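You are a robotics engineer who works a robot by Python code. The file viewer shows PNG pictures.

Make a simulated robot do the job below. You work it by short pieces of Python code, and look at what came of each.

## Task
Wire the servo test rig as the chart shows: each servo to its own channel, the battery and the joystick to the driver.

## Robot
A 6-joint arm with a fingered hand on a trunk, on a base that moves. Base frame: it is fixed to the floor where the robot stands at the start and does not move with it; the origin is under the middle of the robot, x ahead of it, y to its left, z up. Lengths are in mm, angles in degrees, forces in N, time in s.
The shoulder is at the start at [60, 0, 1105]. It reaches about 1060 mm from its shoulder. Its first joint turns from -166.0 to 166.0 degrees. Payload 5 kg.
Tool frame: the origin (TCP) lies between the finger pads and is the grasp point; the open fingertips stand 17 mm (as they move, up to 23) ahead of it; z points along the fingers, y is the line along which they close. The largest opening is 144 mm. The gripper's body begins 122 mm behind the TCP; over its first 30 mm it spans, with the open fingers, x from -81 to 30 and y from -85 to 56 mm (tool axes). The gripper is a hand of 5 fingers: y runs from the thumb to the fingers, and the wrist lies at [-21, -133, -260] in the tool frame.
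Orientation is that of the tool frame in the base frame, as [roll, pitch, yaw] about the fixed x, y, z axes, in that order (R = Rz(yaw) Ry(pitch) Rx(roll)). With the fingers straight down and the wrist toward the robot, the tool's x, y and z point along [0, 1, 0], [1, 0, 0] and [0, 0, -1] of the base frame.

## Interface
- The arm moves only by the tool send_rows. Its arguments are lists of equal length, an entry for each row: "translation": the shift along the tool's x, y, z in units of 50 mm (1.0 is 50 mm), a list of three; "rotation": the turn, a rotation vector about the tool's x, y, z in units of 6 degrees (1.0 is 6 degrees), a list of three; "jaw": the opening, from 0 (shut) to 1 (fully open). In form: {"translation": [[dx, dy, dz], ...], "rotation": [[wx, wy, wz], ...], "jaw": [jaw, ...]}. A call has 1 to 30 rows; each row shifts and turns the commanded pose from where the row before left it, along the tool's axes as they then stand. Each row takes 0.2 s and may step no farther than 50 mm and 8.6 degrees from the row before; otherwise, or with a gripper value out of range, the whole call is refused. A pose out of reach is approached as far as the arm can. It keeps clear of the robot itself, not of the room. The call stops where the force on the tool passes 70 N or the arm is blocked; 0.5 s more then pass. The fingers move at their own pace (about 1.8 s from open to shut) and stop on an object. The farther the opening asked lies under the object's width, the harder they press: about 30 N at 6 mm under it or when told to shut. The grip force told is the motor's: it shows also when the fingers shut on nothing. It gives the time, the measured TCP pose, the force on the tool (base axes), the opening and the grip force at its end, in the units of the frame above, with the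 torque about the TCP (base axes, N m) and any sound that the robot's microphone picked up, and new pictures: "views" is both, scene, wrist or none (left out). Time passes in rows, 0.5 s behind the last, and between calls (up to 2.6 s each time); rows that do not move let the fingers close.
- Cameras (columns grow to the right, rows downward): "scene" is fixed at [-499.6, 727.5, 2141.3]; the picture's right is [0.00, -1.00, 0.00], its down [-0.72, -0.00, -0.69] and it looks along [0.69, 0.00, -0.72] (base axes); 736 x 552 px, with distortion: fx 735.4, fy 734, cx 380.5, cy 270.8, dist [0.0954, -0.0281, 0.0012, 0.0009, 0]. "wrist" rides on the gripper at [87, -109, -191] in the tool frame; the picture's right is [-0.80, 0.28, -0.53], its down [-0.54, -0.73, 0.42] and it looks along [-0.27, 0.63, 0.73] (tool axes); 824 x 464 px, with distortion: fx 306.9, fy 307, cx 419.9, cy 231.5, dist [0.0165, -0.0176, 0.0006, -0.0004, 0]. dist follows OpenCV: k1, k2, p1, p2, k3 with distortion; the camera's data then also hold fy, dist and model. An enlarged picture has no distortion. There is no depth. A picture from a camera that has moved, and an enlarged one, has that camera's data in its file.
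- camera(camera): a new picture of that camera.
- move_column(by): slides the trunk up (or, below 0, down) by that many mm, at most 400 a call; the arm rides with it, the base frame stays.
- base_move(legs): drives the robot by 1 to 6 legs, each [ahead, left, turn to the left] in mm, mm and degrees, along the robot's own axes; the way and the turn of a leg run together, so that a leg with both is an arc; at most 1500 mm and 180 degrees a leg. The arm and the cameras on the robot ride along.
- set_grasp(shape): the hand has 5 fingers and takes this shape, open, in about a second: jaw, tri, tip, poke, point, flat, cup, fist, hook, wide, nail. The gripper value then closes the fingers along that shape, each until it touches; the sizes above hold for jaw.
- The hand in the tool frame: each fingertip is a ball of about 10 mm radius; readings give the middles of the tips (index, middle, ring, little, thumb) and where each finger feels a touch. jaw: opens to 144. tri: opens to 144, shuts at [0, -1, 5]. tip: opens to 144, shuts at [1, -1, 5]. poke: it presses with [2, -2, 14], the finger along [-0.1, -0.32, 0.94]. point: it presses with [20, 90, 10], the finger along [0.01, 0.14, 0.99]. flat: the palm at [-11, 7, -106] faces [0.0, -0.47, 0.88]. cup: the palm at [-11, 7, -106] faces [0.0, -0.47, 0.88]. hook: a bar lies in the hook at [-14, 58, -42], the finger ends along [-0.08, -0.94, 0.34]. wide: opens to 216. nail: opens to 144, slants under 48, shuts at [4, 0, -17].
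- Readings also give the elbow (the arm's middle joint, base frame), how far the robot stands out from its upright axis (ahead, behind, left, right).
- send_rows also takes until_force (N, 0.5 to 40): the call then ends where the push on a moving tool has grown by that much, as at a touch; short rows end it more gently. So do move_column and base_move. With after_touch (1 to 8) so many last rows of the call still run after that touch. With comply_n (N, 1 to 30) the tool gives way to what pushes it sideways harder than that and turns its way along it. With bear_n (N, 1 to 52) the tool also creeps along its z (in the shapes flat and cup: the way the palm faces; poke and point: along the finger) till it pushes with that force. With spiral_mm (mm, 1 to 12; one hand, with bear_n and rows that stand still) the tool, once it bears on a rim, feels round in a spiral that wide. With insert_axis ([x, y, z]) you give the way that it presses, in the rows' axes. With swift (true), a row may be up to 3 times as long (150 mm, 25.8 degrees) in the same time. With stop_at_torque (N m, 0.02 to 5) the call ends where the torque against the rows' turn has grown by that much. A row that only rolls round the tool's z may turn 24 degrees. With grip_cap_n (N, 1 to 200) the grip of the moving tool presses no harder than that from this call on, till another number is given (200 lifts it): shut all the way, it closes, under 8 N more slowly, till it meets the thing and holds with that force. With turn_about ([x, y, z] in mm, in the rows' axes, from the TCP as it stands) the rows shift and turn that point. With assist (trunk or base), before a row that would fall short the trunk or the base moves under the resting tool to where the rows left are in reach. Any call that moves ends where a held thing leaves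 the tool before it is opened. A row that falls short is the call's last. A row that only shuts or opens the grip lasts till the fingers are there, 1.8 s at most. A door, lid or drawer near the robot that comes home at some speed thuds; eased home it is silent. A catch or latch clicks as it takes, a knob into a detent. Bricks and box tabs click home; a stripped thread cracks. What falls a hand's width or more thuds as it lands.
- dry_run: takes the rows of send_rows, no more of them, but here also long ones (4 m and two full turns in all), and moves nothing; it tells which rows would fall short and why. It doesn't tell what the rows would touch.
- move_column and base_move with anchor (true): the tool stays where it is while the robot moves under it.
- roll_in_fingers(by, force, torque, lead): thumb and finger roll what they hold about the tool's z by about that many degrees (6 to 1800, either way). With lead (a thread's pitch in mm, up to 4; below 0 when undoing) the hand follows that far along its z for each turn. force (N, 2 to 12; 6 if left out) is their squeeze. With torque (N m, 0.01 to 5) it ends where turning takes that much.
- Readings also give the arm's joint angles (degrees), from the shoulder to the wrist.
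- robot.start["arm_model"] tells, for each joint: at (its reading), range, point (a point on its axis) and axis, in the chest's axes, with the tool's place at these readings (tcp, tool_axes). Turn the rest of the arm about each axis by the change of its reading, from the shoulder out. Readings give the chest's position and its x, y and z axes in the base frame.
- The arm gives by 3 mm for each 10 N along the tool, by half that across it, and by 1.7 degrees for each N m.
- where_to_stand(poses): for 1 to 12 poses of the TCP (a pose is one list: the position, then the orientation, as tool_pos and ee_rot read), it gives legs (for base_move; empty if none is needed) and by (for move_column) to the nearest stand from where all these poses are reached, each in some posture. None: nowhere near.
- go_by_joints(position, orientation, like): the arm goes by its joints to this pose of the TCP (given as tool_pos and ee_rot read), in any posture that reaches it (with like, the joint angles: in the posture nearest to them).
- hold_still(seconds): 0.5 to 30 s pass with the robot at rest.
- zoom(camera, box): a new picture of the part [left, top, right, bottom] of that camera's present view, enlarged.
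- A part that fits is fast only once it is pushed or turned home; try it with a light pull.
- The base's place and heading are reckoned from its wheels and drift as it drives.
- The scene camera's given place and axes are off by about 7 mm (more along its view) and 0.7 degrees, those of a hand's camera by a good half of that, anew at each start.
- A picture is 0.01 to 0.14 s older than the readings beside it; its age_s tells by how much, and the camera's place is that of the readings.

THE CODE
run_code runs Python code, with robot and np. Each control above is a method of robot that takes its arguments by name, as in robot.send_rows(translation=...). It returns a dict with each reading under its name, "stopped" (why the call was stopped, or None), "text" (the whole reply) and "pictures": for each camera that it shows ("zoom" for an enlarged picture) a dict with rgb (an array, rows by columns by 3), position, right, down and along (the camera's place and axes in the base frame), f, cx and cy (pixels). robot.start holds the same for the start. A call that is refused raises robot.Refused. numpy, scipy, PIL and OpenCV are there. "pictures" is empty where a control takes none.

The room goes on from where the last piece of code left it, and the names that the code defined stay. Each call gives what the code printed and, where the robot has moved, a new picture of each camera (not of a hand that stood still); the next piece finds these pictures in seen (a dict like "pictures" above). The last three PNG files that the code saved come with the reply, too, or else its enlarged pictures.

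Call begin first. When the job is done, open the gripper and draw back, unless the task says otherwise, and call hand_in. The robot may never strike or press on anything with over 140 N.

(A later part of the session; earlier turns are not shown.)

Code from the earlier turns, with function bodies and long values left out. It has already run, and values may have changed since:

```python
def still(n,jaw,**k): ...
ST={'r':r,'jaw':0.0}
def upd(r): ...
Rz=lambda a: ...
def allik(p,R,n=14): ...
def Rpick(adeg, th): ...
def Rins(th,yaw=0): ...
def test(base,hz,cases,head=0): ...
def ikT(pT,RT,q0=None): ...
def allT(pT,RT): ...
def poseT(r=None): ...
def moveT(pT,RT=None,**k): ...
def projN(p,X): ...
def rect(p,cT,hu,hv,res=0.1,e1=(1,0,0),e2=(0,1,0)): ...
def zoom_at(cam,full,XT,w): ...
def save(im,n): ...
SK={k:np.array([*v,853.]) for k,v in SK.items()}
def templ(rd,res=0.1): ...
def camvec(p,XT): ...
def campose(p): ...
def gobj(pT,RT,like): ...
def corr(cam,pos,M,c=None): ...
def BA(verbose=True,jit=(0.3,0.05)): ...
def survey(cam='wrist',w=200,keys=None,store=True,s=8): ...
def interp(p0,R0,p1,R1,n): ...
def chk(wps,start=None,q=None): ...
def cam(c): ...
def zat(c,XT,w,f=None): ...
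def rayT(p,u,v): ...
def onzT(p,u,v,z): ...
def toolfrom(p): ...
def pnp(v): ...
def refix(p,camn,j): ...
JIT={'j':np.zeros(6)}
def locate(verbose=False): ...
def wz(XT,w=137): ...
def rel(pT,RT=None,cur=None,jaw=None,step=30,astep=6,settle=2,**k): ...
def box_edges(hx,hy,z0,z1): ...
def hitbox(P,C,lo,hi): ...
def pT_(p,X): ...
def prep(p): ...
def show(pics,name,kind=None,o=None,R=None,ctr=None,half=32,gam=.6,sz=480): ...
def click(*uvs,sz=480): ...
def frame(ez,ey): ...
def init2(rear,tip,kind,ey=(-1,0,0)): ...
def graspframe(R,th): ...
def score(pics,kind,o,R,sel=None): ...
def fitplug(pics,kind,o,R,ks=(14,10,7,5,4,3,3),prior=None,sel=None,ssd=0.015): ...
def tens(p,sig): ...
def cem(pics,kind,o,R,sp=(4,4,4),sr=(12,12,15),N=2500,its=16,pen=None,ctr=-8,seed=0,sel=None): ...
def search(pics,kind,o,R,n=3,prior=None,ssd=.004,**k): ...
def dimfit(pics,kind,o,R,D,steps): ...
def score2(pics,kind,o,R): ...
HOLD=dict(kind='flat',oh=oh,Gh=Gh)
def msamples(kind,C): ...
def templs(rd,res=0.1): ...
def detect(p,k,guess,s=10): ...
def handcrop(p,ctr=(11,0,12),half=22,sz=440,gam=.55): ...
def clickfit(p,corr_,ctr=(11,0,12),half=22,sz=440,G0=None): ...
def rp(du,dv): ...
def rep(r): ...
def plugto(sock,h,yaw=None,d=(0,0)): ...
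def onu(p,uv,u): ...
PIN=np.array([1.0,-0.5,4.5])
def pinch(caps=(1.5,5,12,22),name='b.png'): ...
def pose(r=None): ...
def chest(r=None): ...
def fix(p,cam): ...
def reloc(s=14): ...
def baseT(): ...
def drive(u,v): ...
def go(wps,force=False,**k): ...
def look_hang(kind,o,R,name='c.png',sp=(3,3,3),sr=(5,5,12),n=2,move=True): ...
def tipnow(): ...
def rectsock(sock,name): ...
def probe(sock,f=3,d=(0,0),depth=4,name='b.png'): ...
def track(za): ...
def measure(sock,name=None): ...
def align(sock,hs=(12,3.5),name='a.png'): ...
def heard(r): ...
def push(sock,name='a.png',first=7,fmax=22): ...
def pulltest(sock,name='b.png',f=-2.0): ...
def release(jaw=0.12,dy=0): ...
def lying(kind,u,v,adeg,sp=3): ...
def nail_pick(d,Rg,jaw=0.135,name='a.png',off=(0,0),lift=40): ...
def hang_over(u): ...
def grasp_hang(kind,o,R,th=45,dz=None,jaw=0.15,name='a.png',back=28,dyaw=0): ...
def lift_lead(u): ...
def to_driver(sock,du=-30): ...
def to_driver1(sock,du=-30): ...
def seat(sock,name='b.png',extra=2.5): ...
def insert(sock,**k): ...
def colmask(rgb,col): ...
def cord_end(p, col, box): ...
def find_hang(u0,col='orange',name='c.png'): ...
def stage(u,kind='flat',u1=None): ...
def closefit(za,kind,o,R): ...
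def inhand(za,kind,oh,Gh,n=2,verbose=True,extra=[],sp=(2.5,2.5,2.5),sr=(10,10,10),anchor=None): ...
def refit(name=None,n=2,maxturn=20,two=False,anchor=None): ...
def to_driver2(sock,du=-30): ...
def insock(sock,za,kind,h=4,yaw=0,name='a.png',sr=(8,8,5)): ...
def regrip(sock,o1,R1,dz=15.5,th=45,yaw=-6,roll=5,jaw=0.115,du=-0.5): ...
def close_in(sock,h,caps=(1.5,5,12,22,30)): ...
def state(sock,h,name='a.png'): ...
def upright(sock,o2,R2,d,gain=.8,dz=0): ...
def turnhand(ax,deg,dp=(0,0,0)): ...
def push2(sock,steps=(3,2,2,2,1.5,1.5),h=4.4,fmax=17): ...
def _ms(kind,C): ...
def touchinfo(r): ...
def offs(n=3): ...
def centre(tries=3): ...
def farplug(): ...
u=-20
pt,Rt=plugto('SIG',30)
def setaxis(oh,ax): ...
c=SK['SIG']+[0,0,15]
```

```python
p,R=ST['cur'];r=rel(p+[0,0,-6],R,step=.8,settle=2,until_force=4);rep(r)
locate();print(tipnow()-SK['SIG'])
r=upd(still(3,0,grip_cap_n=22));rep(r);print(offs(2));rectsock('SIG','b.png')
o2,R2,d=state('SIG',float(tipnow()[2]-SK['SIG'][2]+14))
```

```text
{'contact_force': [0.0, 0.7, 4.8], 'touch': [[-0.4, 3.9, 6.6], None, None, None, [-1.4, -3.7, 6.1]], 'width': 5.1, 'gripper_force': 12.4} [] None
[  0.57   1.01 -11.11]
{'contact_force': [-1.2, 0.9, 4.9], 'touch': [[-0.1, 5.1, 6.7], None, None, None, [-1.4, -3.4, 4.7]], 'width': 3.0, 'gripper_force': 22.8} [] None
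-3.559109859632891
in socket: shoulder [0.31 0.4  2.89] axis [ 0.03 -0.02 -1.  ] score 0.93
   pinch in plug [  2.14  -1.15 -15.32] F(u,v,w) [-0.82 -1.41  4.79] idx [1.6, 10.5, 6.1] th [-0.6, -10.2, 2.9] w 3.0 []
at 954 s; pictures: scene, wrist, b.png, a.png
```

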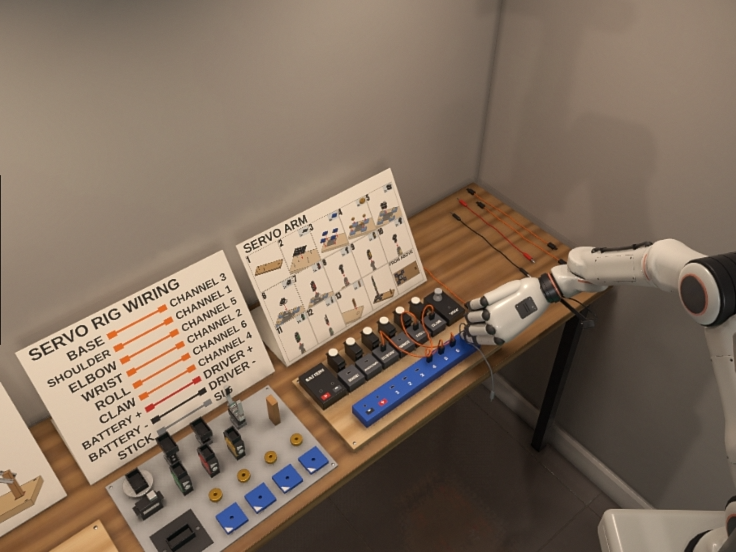

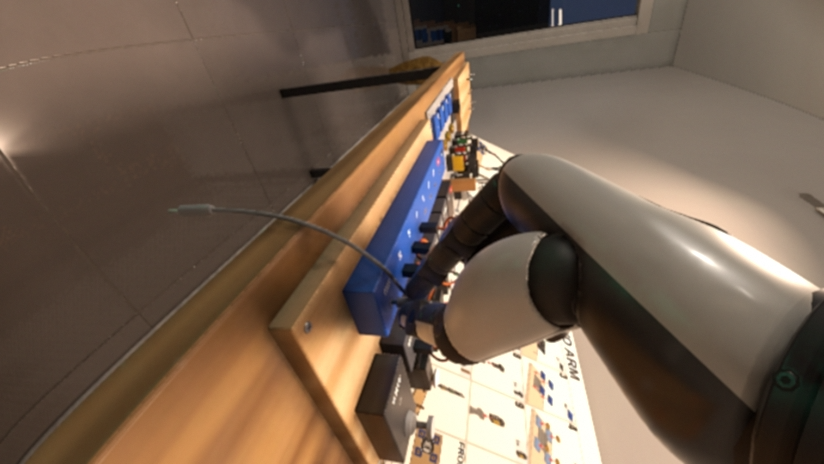

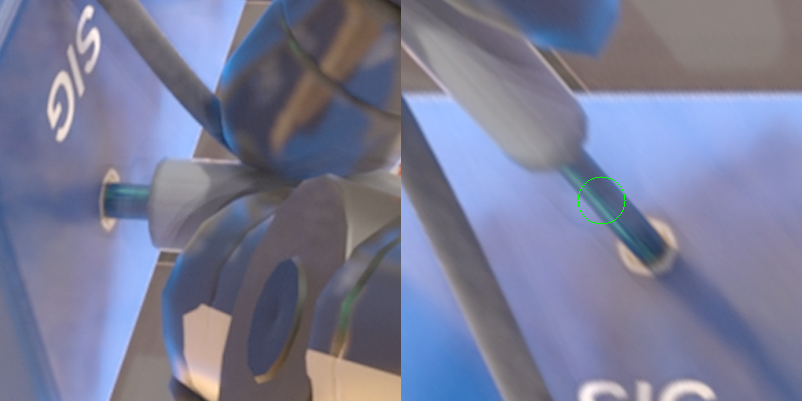

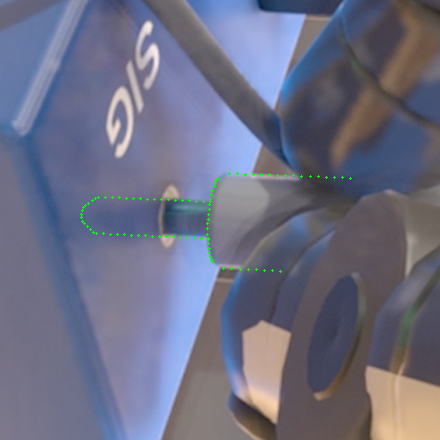

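```python
ok=push('SIG',name='b.png',first=3,fmax=19);print(ok,ST['r']['fingertips'],ST['r']['width'])
```

```text
push 3 [-1.2, -0.3, 6.4] [] [[0.6, 5.2, 6.9], None, None, None, [-2.0, -3.1, 4.7]]
push 5 [-1.9, 0.6, 7.7] [] [[-0.2, 4.9, 7.0], None, None, None, [-2.0, -3.5, 5.2]]
push 7 [-3.1, 0.0, 6.8] ['heard: snap'] [[0.3, 5.1, 6.6], None, None, None, [-1.7, -2.8, 4.9]]
tip by hand pose [  0.77   0.06 -14.56]
True [[1.6, 10.5, 6.1], [-11.7, -3.9, -82.4], [-36.3, -7.3, -93.2], [-53.0, -8.0, -100.5], [-0.6, -10.2, 2.9]] 3.0
at 957 s; pictures: scene, wrist, b.png
```

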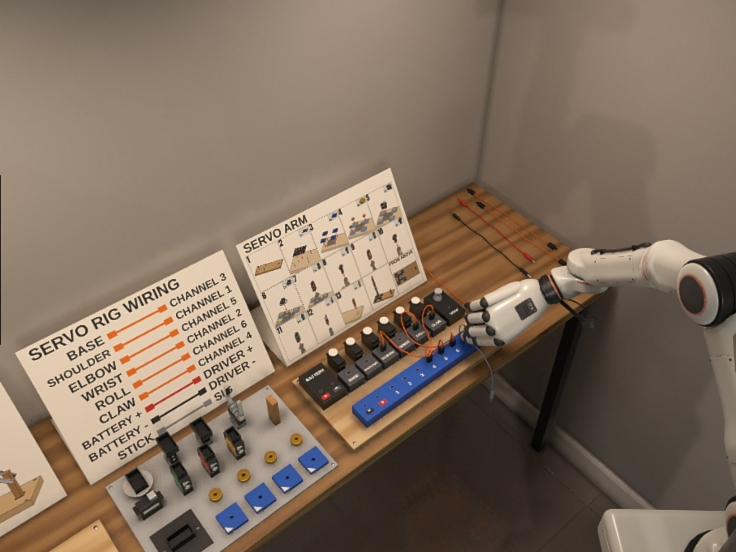

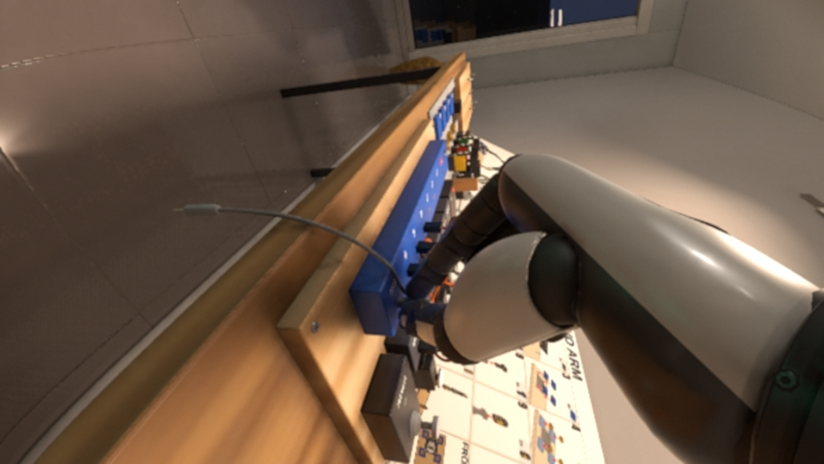

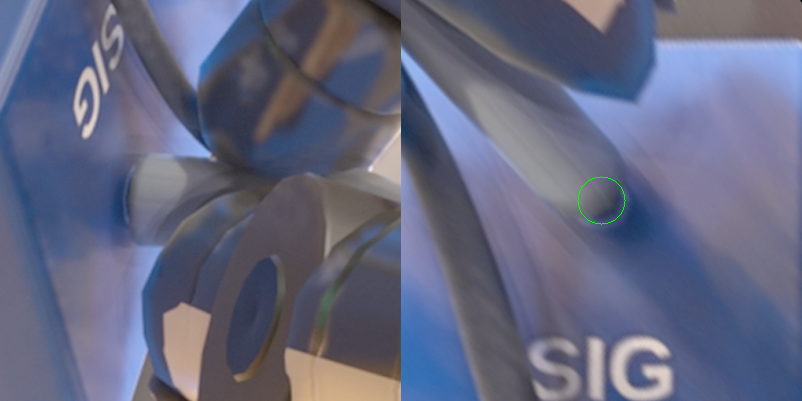

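```python
seat('SIG','b.png',extra=2)
release(jaw=0.115,dy=0.5)
go([([-10,640,950],Rins(35))],step=15,astep=4,settle=0)
go([([10,600,900],Rins(30)),([15,600,810],Rins(40))],step=20,astep=5,jaw=0.15);upd(robot.hold_still(seconds=1));JIT['j']=np.zeros(6)
c=np.array([-20,665,765.]);za=wz(c,260);zb=zat('scene',c,100);show([za,zb],'a.png',ctr=c,half=60,sz=500)
c2=SK['SIG']+[0,0,10];show([zat('scene',c2,90)],'c.png',ctr=c2,half=70,sz=500)
show([za,zb],'a.png',ctr=c,half=60,sz=500)
```

```text
seat [-3.1, 1.1, 9.4] [[0.0, 4.7, 7.4], None, None, None, [-2.1, -3.1, 4.1]]
pull: up 7.0 [-0.63, -0.51, -3.96] []
{'contact_force': [0.2, 1.0, -0.6], 'touch': None, 'width': 18.8, 'gripper_force': 0.0} [] None
at 978 s; pictures: scene, wrist, b.png, c.png, a.png
```

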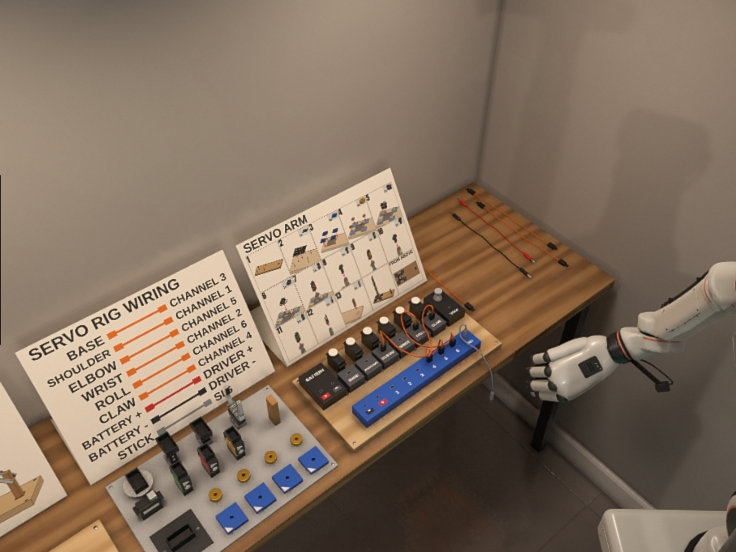

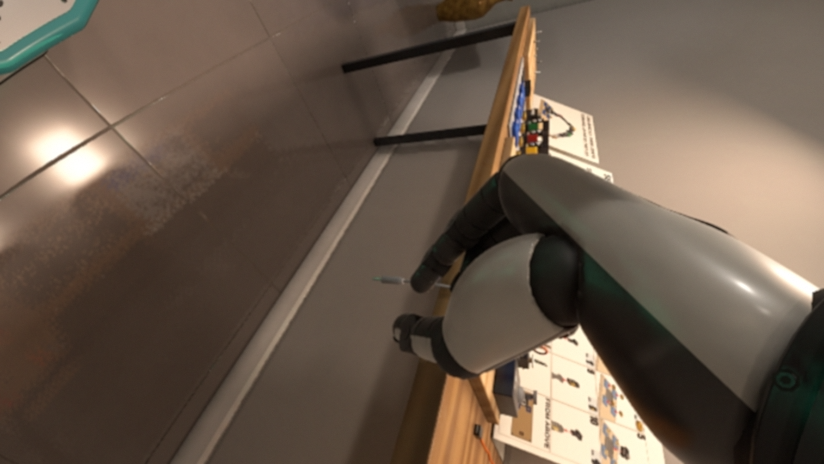

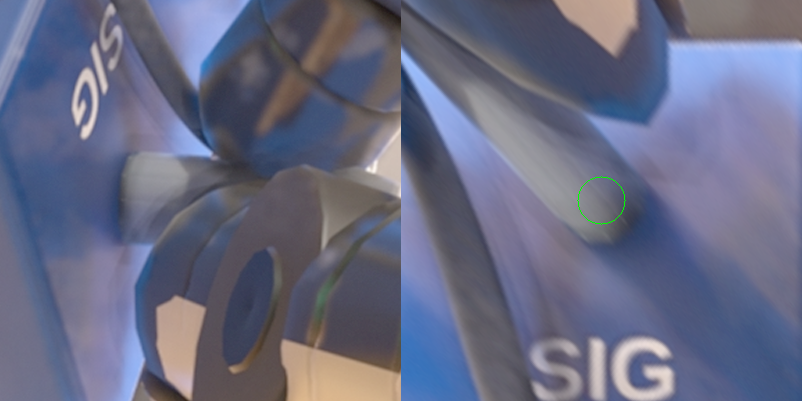

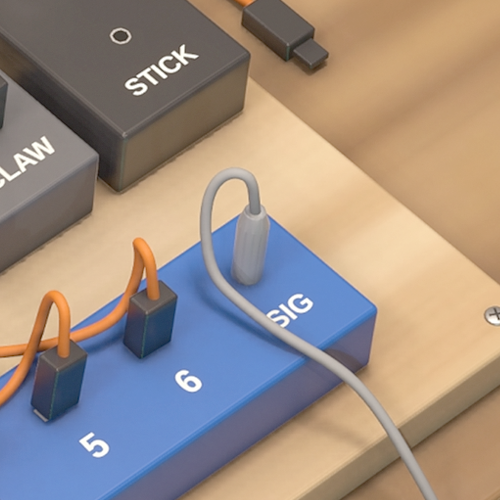

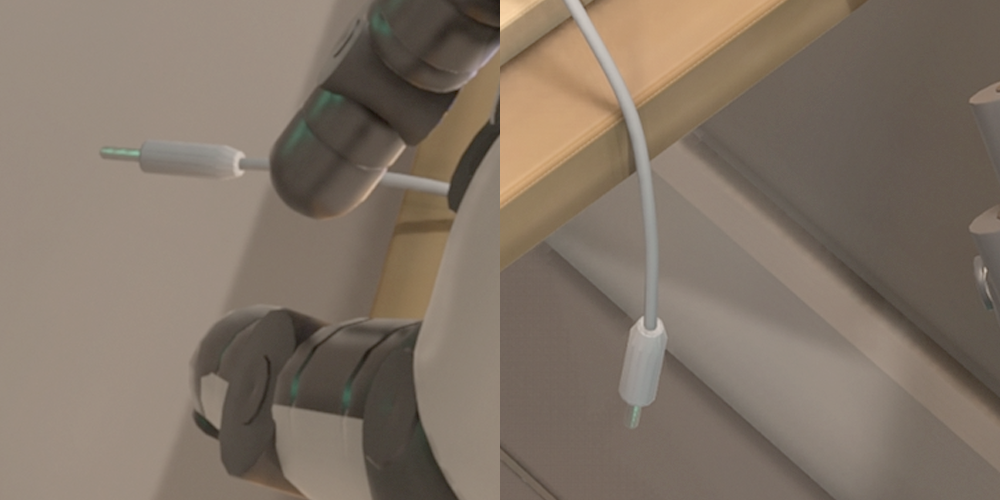

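```python
sh,e1=click((143,155),(636,397),sz=500);print(sh,e1)
o,R,s=look_hang('barrel',sh,frame([0,0,-1],[-1,0,0]),sp=(2,2,2),sr=(6,6,.3),n=2)
R=frame(R[:,2],[-1,0,0])
if s>.85:
    grasp_hang('barrel',o,R,th=45,dz=16.5)
    centre();pinch(caps=(5,12));touchinfo(ST['r']);print(offs())
```

```text
[-46.33 669.64 723.72] [0.3, 0.3]
hang [-46.03 669.88 724.57] score 0.94 each [0.96, 0.91] axis [ 0.01  0.   -1.  ] yaw -9.0
pinch point in plug frame [ -2.04   0.77 -16.77] score 0.96 scale 1.000
offset 0.08089756605132438 9.3
5 9.0 5.2 [[1.2, 4.9, 4.9], None, None, None, [0.7, -4.6, 4.5]]
12 6.4 11.7 [[1.1, 4.5, 5.1], None, None, None, [1.3, -3.7, 4.5]]
score 0.99 scale 0.996 shoulder [14.23 -0.92 15.29] axis [ 0.79 -0.09  0.61] theta 52.1 ey [0.07 1.   0.06] pinch in plug [  0.33  -0.47 -16.92]
w 6.4 F 11.7 idx [ 1.3 12.2  4.6] th [  0.  -13.3   3.7] contact-tip (plug axes) [-0.52 -7.65  0.87] [0.17 9.7  0.61]
-0.3550403234912897
at 989 s; pictures: scene, wrist, c.png, a.png, b.png
```

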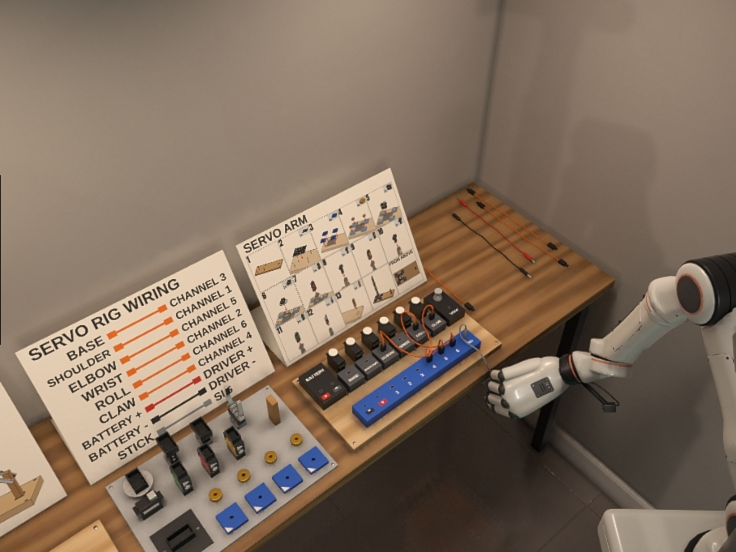

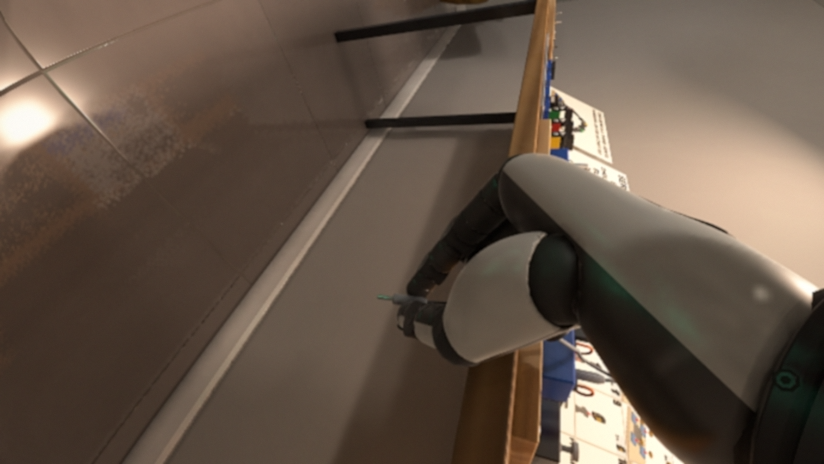

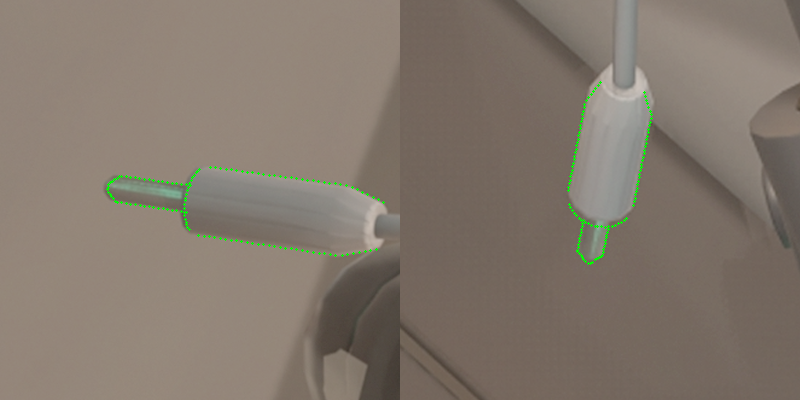

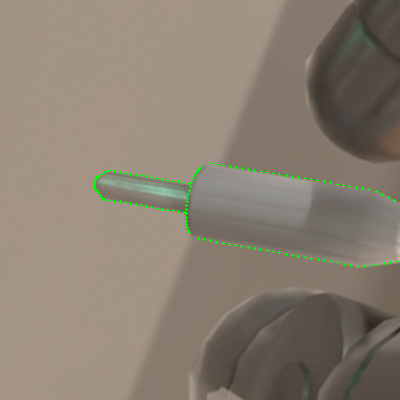

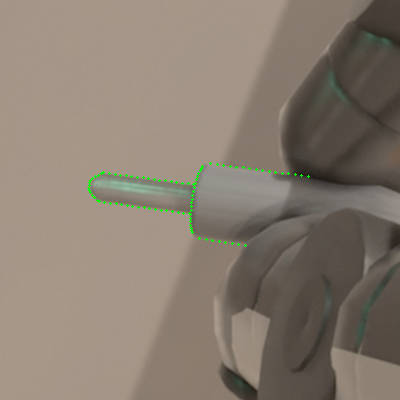

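```python
upd(still(3,0,grip_cap_n=22));HOLD['yaw']=0
go([([-46,642,750],Rins(45)),([-40,630,850],Rins(35)),([-35,635,940],Rins(15))],step=14,astep=3,settle=0);upd(still(3,0));rep(ST['r']);print(offs(2))
refit('b.png',two=True)
```

```text
{'contact_force': [-0.2, 0.1, -1.0], 'touch': None, 'width': 0.0, 'gripper_force': 22.0} [] None
Traceback (most recent call last):
  File "code140", line 2, in <module>
    go([([-46,642,750],Rins(45)),([-40,630,850],Rins(35)),([-35,635,940],Rins(15))],step=14,astep=3,settle=0);upd(still(3,0));rep(ST['r']);print(offs(2))
                                                                                                                                                 ~~~~^^^
  File "code126", line 4, in offs
    r=upd(still(1,0));tc=r['touch'];ft=np.array(r['fingertips']);G=HOLD['Gh']
                         ~^^^^^^^^^
KeyError: 'touch'
at 997 s; pictures: scene, wrist
```

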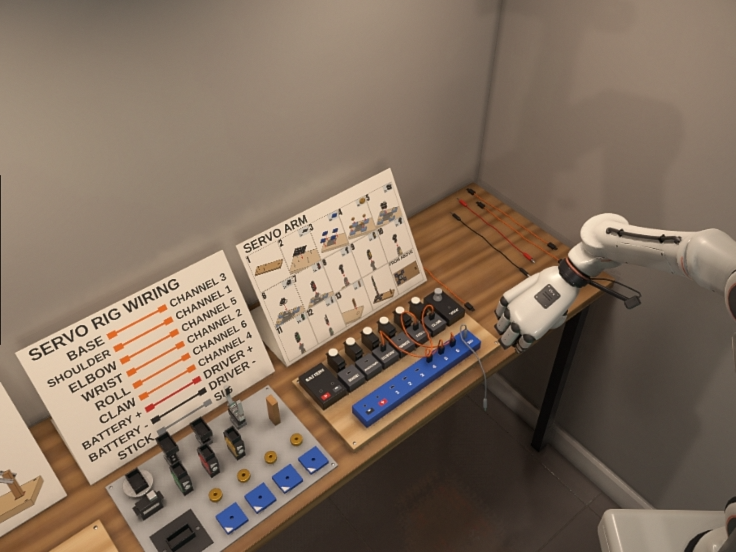

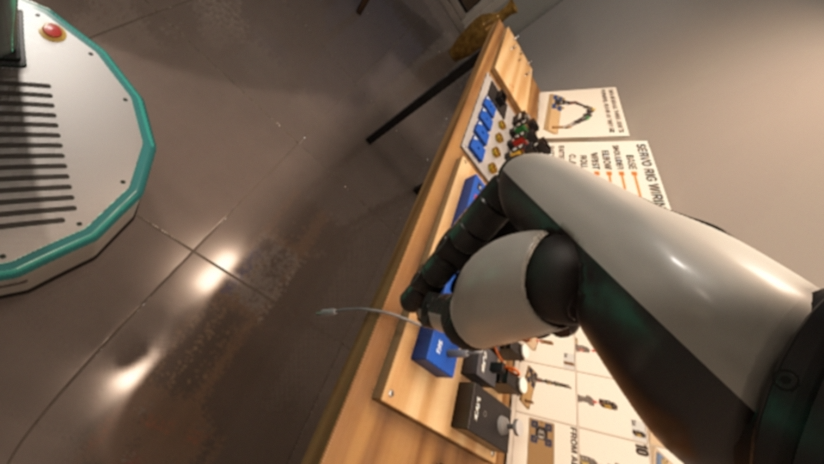

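```python
ST['jaw']=0.15;upd(still(3,0.15,grip_cap_n=12))
go([([-10,600,900],Rins(30)),([-5,600,790],Rins(40))],step=20,astep=5,jaw=0.15);upd(robot.hold_still(seconds=1.5));JIT['j']=np.zeros(6)
c2=SK['SIG']+[0,0,10];show([zat('scene',c2,90)],'c.png',ctr=c2,half=70,sz=500)
c=np.array([-55,668,715.]);za=wz(c,260);zb=zat('scene',c,100);show([za,zb],'a.png',ctr=c,half=60,sz=500)
```

```text
at 1006 s; pictures: scene, wrist, c.png, a.png
```

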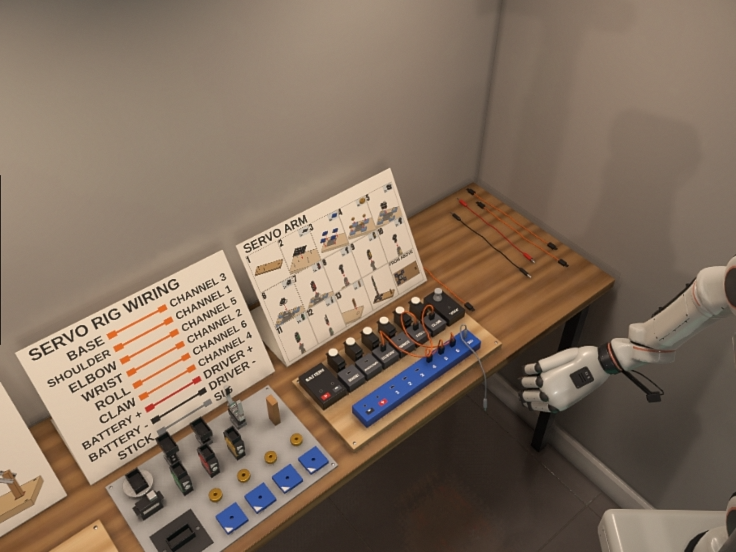

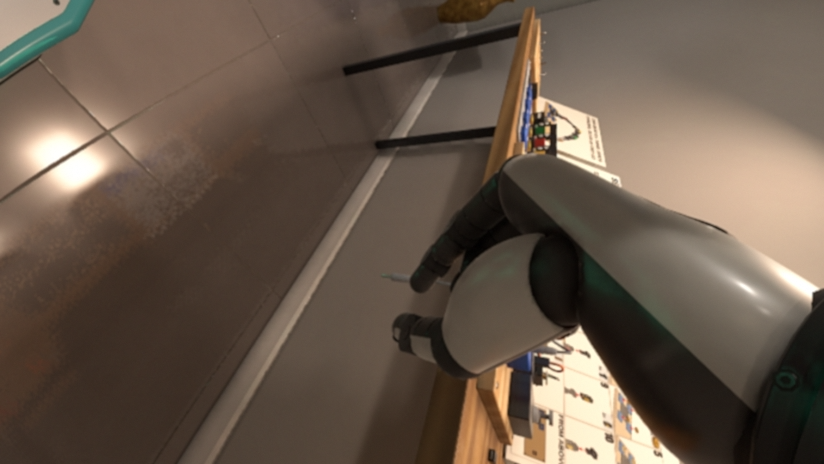

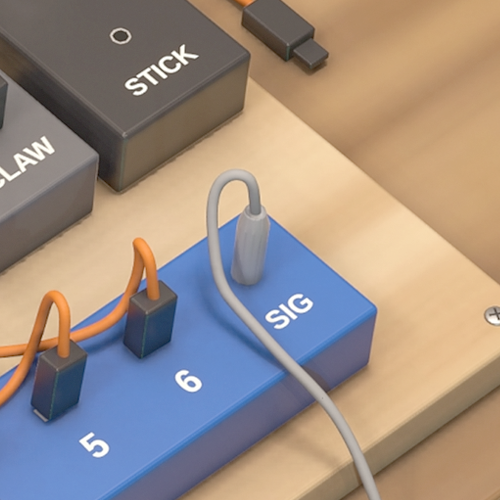

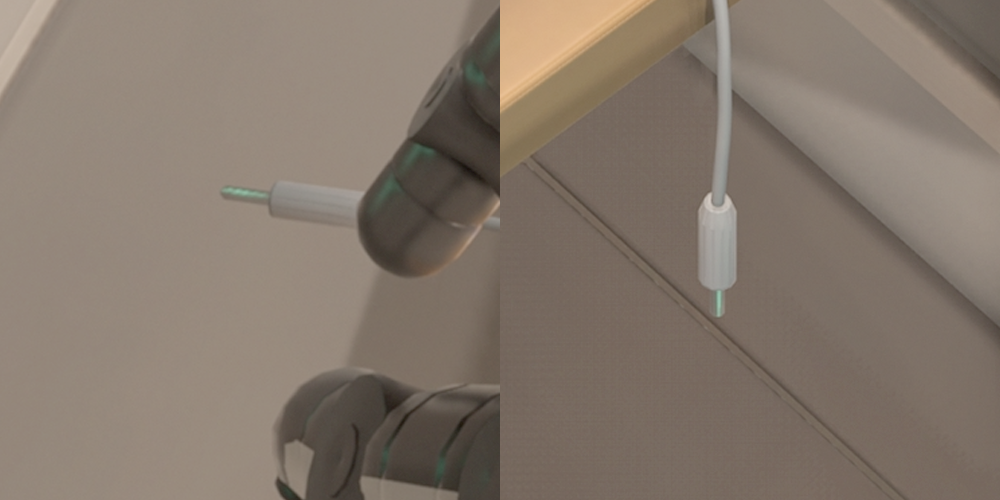

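```python
sh,e1=click((272,199),(717,281),sz=500);print(sh,e1)
o,R,s=look_hang('barrel',sh,frame([0,-.1,-1],[-1,0,0]),sp=(2,2,2),sr=(6,6,.3),n=2)
R=frame(R[:,2],[-1,0,0])
if s>.85:
    grasp_hang('barrel',o,R,th=43,dz=16)
    centre();pinch(caps=(5,10));touchinfo(ST['r']);print(offs());HOLD['yaw']=0
    for wp in [([-60,642,750],Rins(42)),([-45,630,850],Rins(35)),([-35,635,940],Rins(15))]:
        go([wp],step=14,astep=3,settle=1);touchinfo(ST['r'])
    refit('b.png',two=True)
```

```text
[-68.21 665.98 716.64] [0.17, 0.17]
hang [-68.56 665.97 718.91] score 0.96 each [0.97, 0.95] axis [ 0.03 -0.13 -0.99] yaw 30.9
STOP stopped in row 8: the force on the tool changed by as much as was asked; the commanded pose now lies on the row's line, as far along as the tool got
Traceback (most recent call last):
  File "code142", line 5, in <module>
    grasp_hang('barrel',o,R,th=43,dz=16)
    ~~~~~~~~~~^^^^^^^^^^^^^^^^^^^^^^^^^^
  File "code76", line 5, in grasp_hang
    go([(pg,Rg)],step=5,settle=3,until_force=3)
    ~~^^^^^^^^^^^^^^^^^^^^^^^^^^^^^^^^^^^^^^^^^
  File "code61", line 8, in go
    if r['stopped']: raise RuntimeError('stopped '+r['stopped'])
                     ^^^^^^^^^^^^^^^^^^^^^^^^^^^^^^^^^^^^^^^^^^^
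RuntimeError: stopped stopped in row 8: the force on the tool changed by as much as was asked; the commanded pose now lies on the row's line, as far along as the tool got
at 1011 s; pictures: scene, wrist, c.png
```

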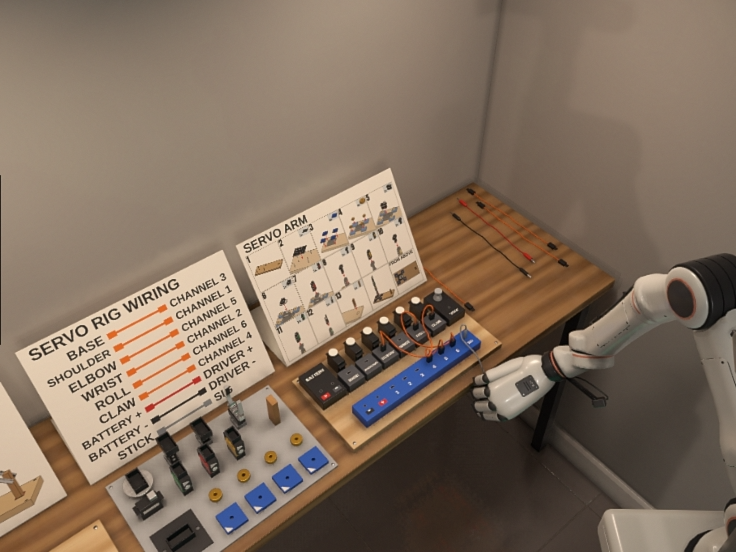

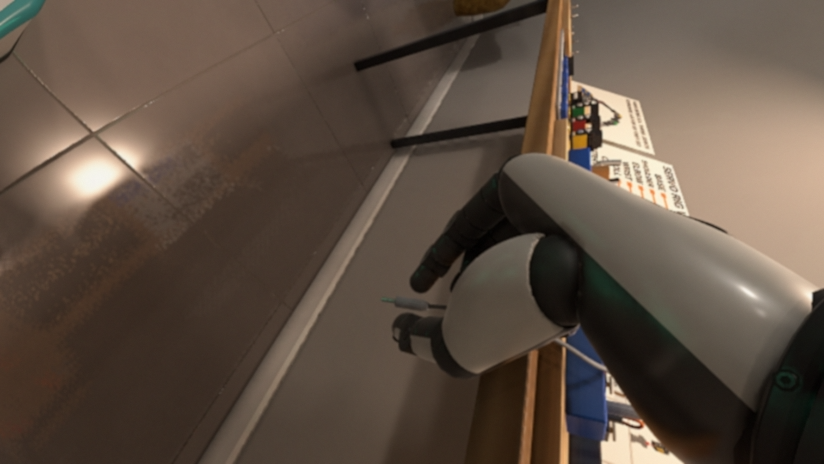

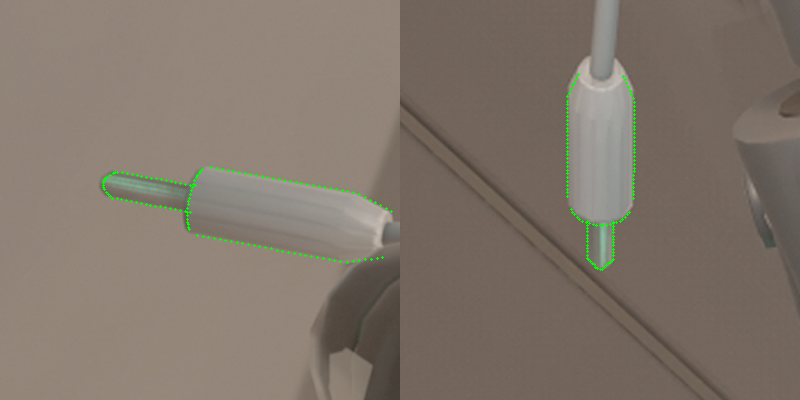

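```python
rep(ST['r']);print(ST['r']['text'][:1500]);p,R_=poseT();print(p,R_[:,2],o)
```

```text
{'contact_force': [0.6, -0.7, 0.1], 'touch': None, 'width': 20.4, 'gripper_force': 0.0} [] stopped in row 8: the force on the tool changed by as much as was asked; the commanded pose now lies on the row's line, as far along as the tool got
time_s: 1011.2
tool_pos: [467.7, 473.5, 738.3]
ee_rot: [-177.8, 35.9, -139.5]
contact_force: [0.6, -0.7, 0.1]
mean force: [-2.87, -2.82, 1.79]
moment: [0.07, -0.03, -0.02]
width: 20.4
gripper_force: 0.0
shape: tip
fingertips: [[0.9, 19.9, 5.9], [-13.3, -4.9, -66.8], [-35.2, -10.3, -79.6], [-51.4, -11.4, -86.2], [-0.3, -21.7, 4.6]]
joint angles: [-18.2, 44.4, 0.0, 113.6, -78.9, -53.0, -7.9]
elbow: [261.2, 229.5, 1330.1]
joints allow a turn about the tool's z of: [240.0, -80.0]
trunk travel left (down, up): [-516.0, 74.0]
robot x, y, heading: [-62.3, 145.4, -0.3]
stands out: [569.0, 319.0, 381.0, 319.0]
chest position: [-59.1, 143.7, 1106.9]
chest axes: [[1.0, -0.0038, -0.0011], [0.0038, 1.0, -0.001], [0.0011, 0.001, 1.0]]
stopped in row 8: the force on the tool changed by as much as was asked; the commanded pose now lies on the row's line, as far along as the tool got
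[-71.99 664.23 738.3 ] [ 0.02  0.59 -0.81] [-68.56 665.97 718.91]
at 1011 s; pictures: none, as the robot has not moved
```

```python
rel(p+[0,-30,0],R_,cur=(p,R_),step=8)
o,R,s=look_hang('barrel',o,R,sp=(2,2,2),sr=(4,4,.3),n=1)
R=frame(R[:,2],Rz(25)@[-1,0,0])
if s>.85:
    grasp_hang('barrel',o,R,th=43,dz=16)
    centre();pinch(caps=(5,10));touchinfo(ST['r']);print(offs());HOLD['yaw']=0
    for wp in [([-60,640,750],Rins(40,20)),([-45,630,850],Rins(35)),([-35,635,940],Rins(15))]:
        go([wp],step=14,astep=3,settle=1);touchinfo(ST['r'])
    refit('b.png',two=True)
```

```text
hang [-69.54 664.85 717.74] score 0.89 each [0.97, 0.81] axis [ 0.03 -0.12 -0.99] yaw -10.1
pinch point in plug frame [  1.3    0.15 -17.66] score 0.97 scale 0.999
offset -0.9347980038626921 4.1
offset -2.401333229606204 0.1
offset -5.004220754330581 4.1
Traceback (most recent call last):
  File "code144", line 6, in <module>
    centre();pinch(caps=(5,10));touchinfo(ST['r']);print(offs());HOLD['yaw']=0
    ~~~~~~^^
  File "code126", line 13, in centre
    raise RuntimeError('not centred')
RuntimeError: not centred
at 1033 s; pictures: scene, wrist, c.png, a.png
```

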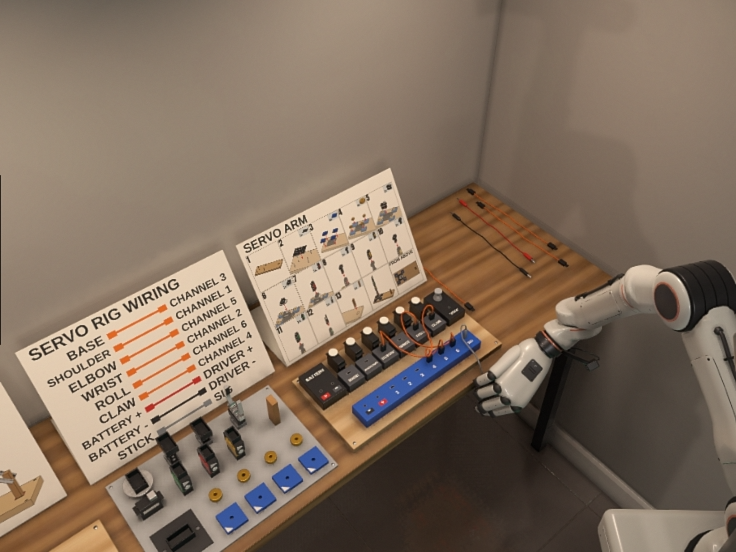

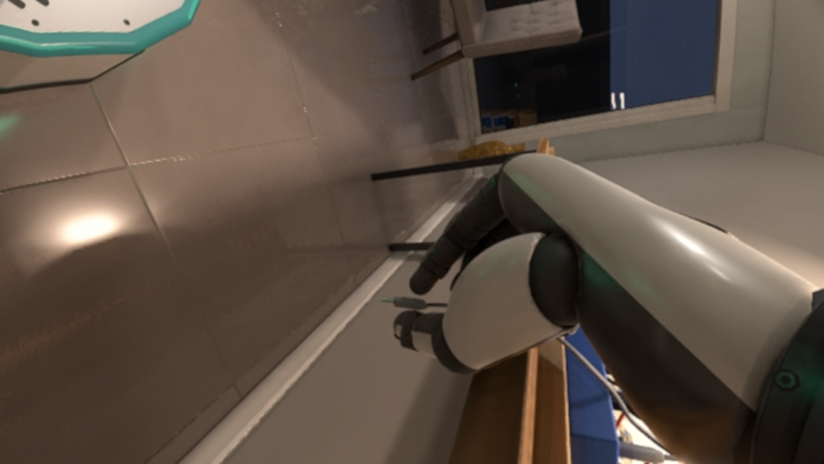

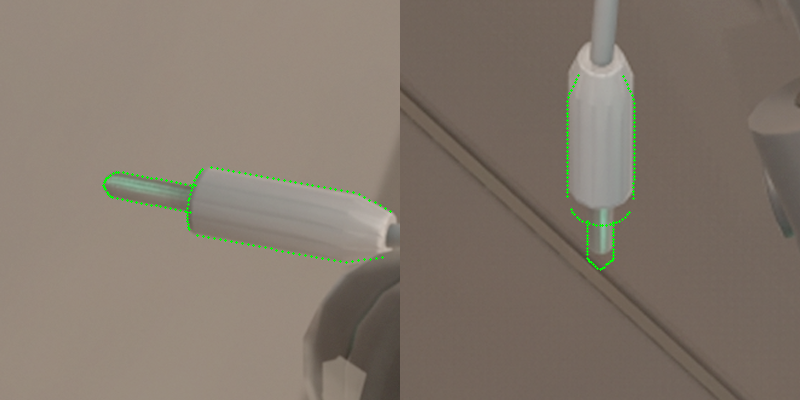

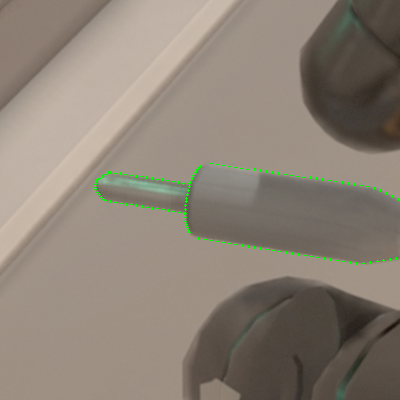

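```python
upd(robot.hold_still(seconds=1));p,Rt=poseT();c=p+Rt@PIN;JIT['j']=np.zeros(6);print(c,o-16*R[:,2])
za=wz(c,200);zb=zat('scene',c+[0,0,30],110);show([za,zb],'a.png',ctr=c+[0,0,15],half=55,sz=600)
o2,R2,s=closefit(za,'barrel',o,R);pt,Rt=toolfrom(za);print(o2,R2.T@(pt+Rt@PIN-o2),s,ST['S'])
o2,R2=fitplug([za],'barrel',o2,R2,ks=(3,2,2),ssd=.0002);print(o2,R2.T@(pt+Rt@PIN-o2))
```

```text
[-72.38 675.09 732.49] [-69.97 666.82 733.62]
[-67.73 671.16 718.29] [ -3.38   5.01 -13.97] 0.9707365036010742 0.9965251389786521
[-72.5  674.45 715.02] [  1.46   0.55 -17.22]
at 1034 s; pictures: scene, wrist, a.png
```

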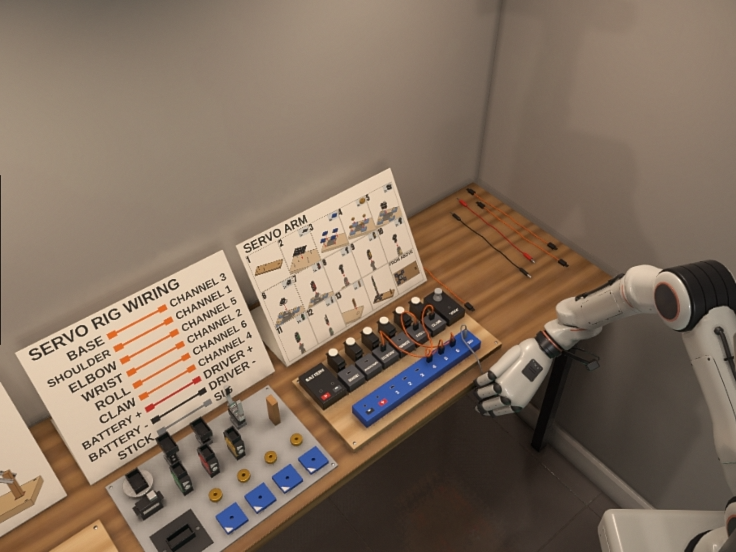

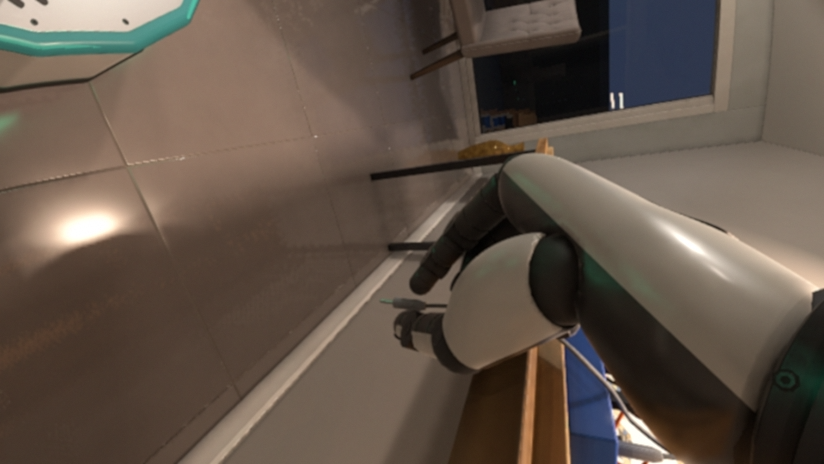

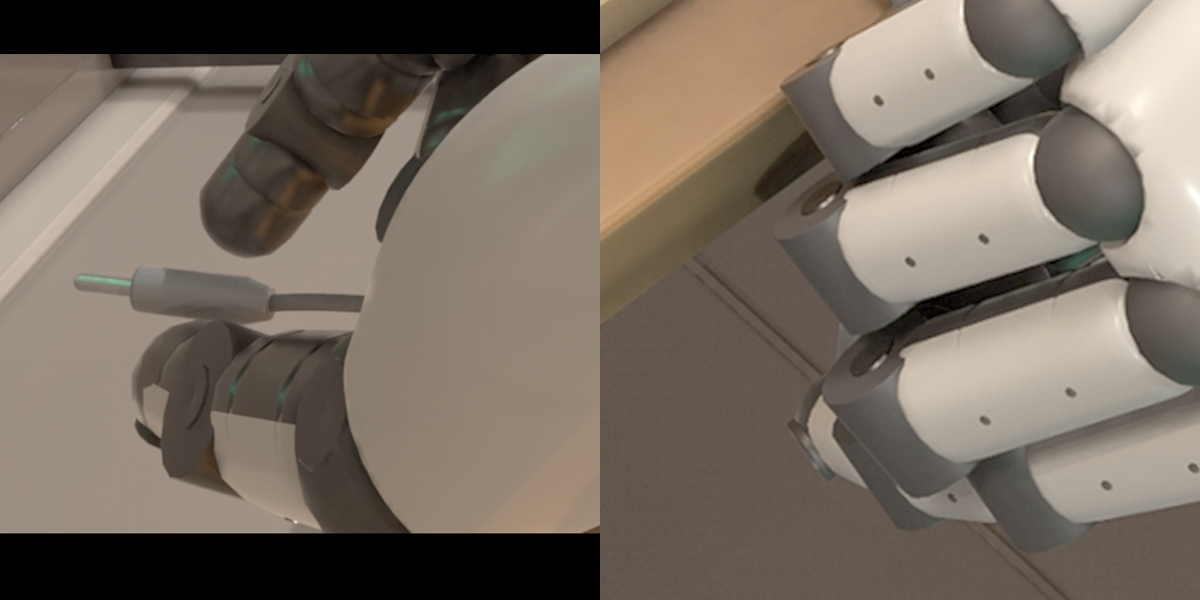

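```python
rel(p+32*R[:,0],Rt,cur=(p,Rt),step=8,jaw=0.15)
o,R,s=look_hang('barrel',o+[0,3,0],R,sp=(3,3,2),sr=(4,4,.3),n=2)
R=frame(R[:,2],Rz(10)@[-1,0,0])
if s>.85:
    grasp_hang('barrel',o,R,th=46,dz=16)
    ST['jaw']=0;upd(still(3,0,grip_cap_n=1.5));e=offs();print('offset',e)
```

```text
hang [-76.39 672.12 714.86] score 0.94 each [0.96, 0.92] axis [ 0.02 -0.07 -1.  ] yaw 49.3
pinch point in plug frame [  0.61  -0.29 -16.89] score 0.92 scale 1.000
offset -0.23162358776896907
at 1045 s; pictures: scene, wrist, c.png, a.png
```

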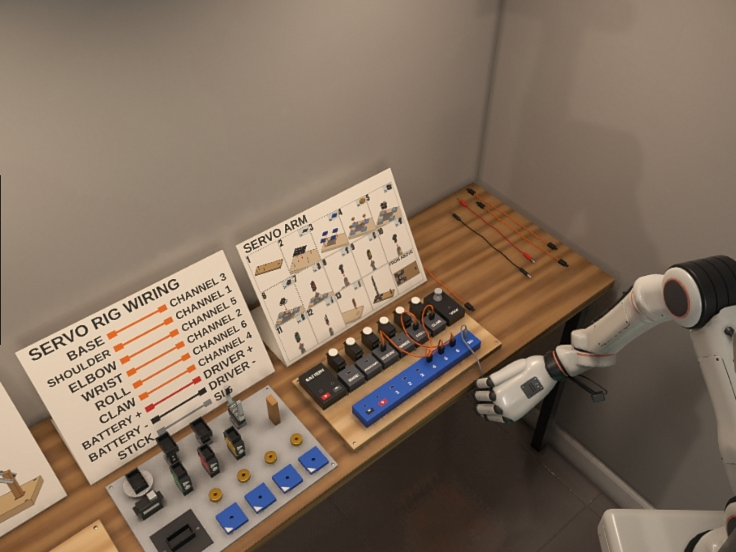

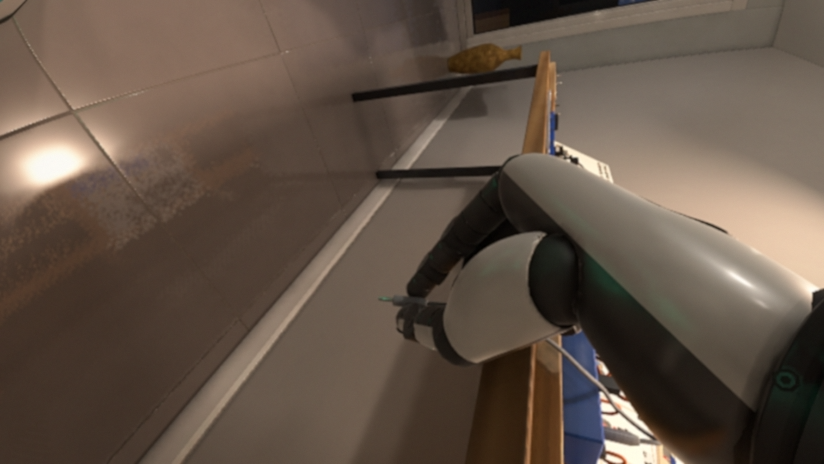

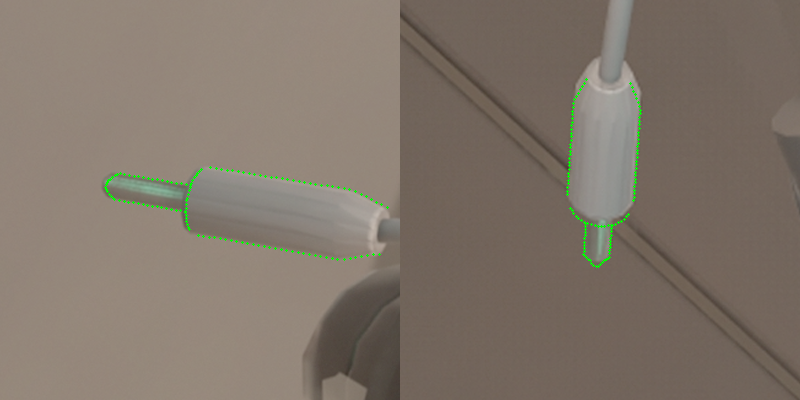

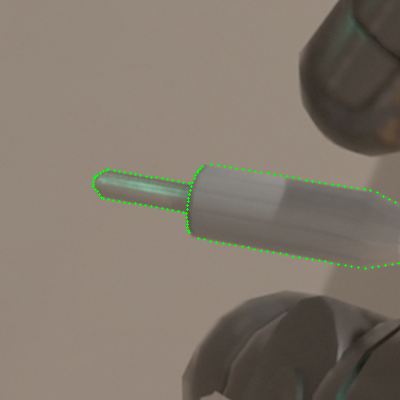

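```python
pinch(caps=(5,10));touchinfo(ST['r']);HOLD['yaw']=0
for wp in [([-70,642,748],Rins(42,8)),([-55,630,800],Rins(38)),([-45,630,850],Rins(35)),([-35,635,940],Rins(15))]:
    go([wp],step=12,astep=3,settle=1);touchinfo(ST['r'])
    if not ST['r'].get('touch'): raise RuntimeError('lost')
refit('b.png',two=True)
```

```text
5 6.8 4.7 [[0.8, 3.8, 4.9], None, None, None, [1.1, -5.2, 4.4]]
10 4.4 10.2 [[1.1, 4.3, 4.6], None, None, None, [1.4, -4.9, 3.6]]
score 0.96 scale 0.997 shoulder [13.35 -1.39 16.55] axis [ 0.74 -0.07  0.67] theta 48.0 ey [0.05 1.   0.05] pinch in plug [  0.93  -0.03 -17.33]
w 4.4 F 10.2 idx [ 1.8 10.5  5.3] th [ -0.5 -12.2   3.7] contact-tip (plug axes) [ 0.05 -6.26 -0.53] [1.35 7.38 0.81]
w 4.4 F 9.2 idx [ 1.8 10.5  5.3] th [ -0.5 -12.2   3.7] contact-tip (plug axes) [-0.31 -6.25 -0.48] [-0.01  8.19  0.89]
w 4.4 F 9.6 idx [ 1.8 10.5  5.3] th [ -0.5 -12.2   3.7] contact-tip (plug axes) [-0.04 -6.52 -0.02] [0.67 6.93 1.59]
w 4.4 F 9.6 idx [ 1.8 10.5  5.3] th [ -0.5 -12.2   3.7] contact-tip (plug axes) [-0.4  -7.31  0.09] [0.6  7.23 1.49]
w 4.5 F 9.8 idx [ 1.8 10.5  5.3] th [ -0.5 -12.2   3.7] contact-tip (plug axes) [-0.08 -6.17 -0.69] [1.26 7.39 1.01]
score 0.97 scale 0.998 shoulder [13.54 -1.33 16.32] axis [ 0.74 -0.08  0.66] theta 48.2 ey [0.06 1.   0.05] pinch in plug [  0.64  -0.1  -17.29]
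  turned 0.3 since last sockets 1
at 1053 s; pictures: scene, wrist, b.png
```

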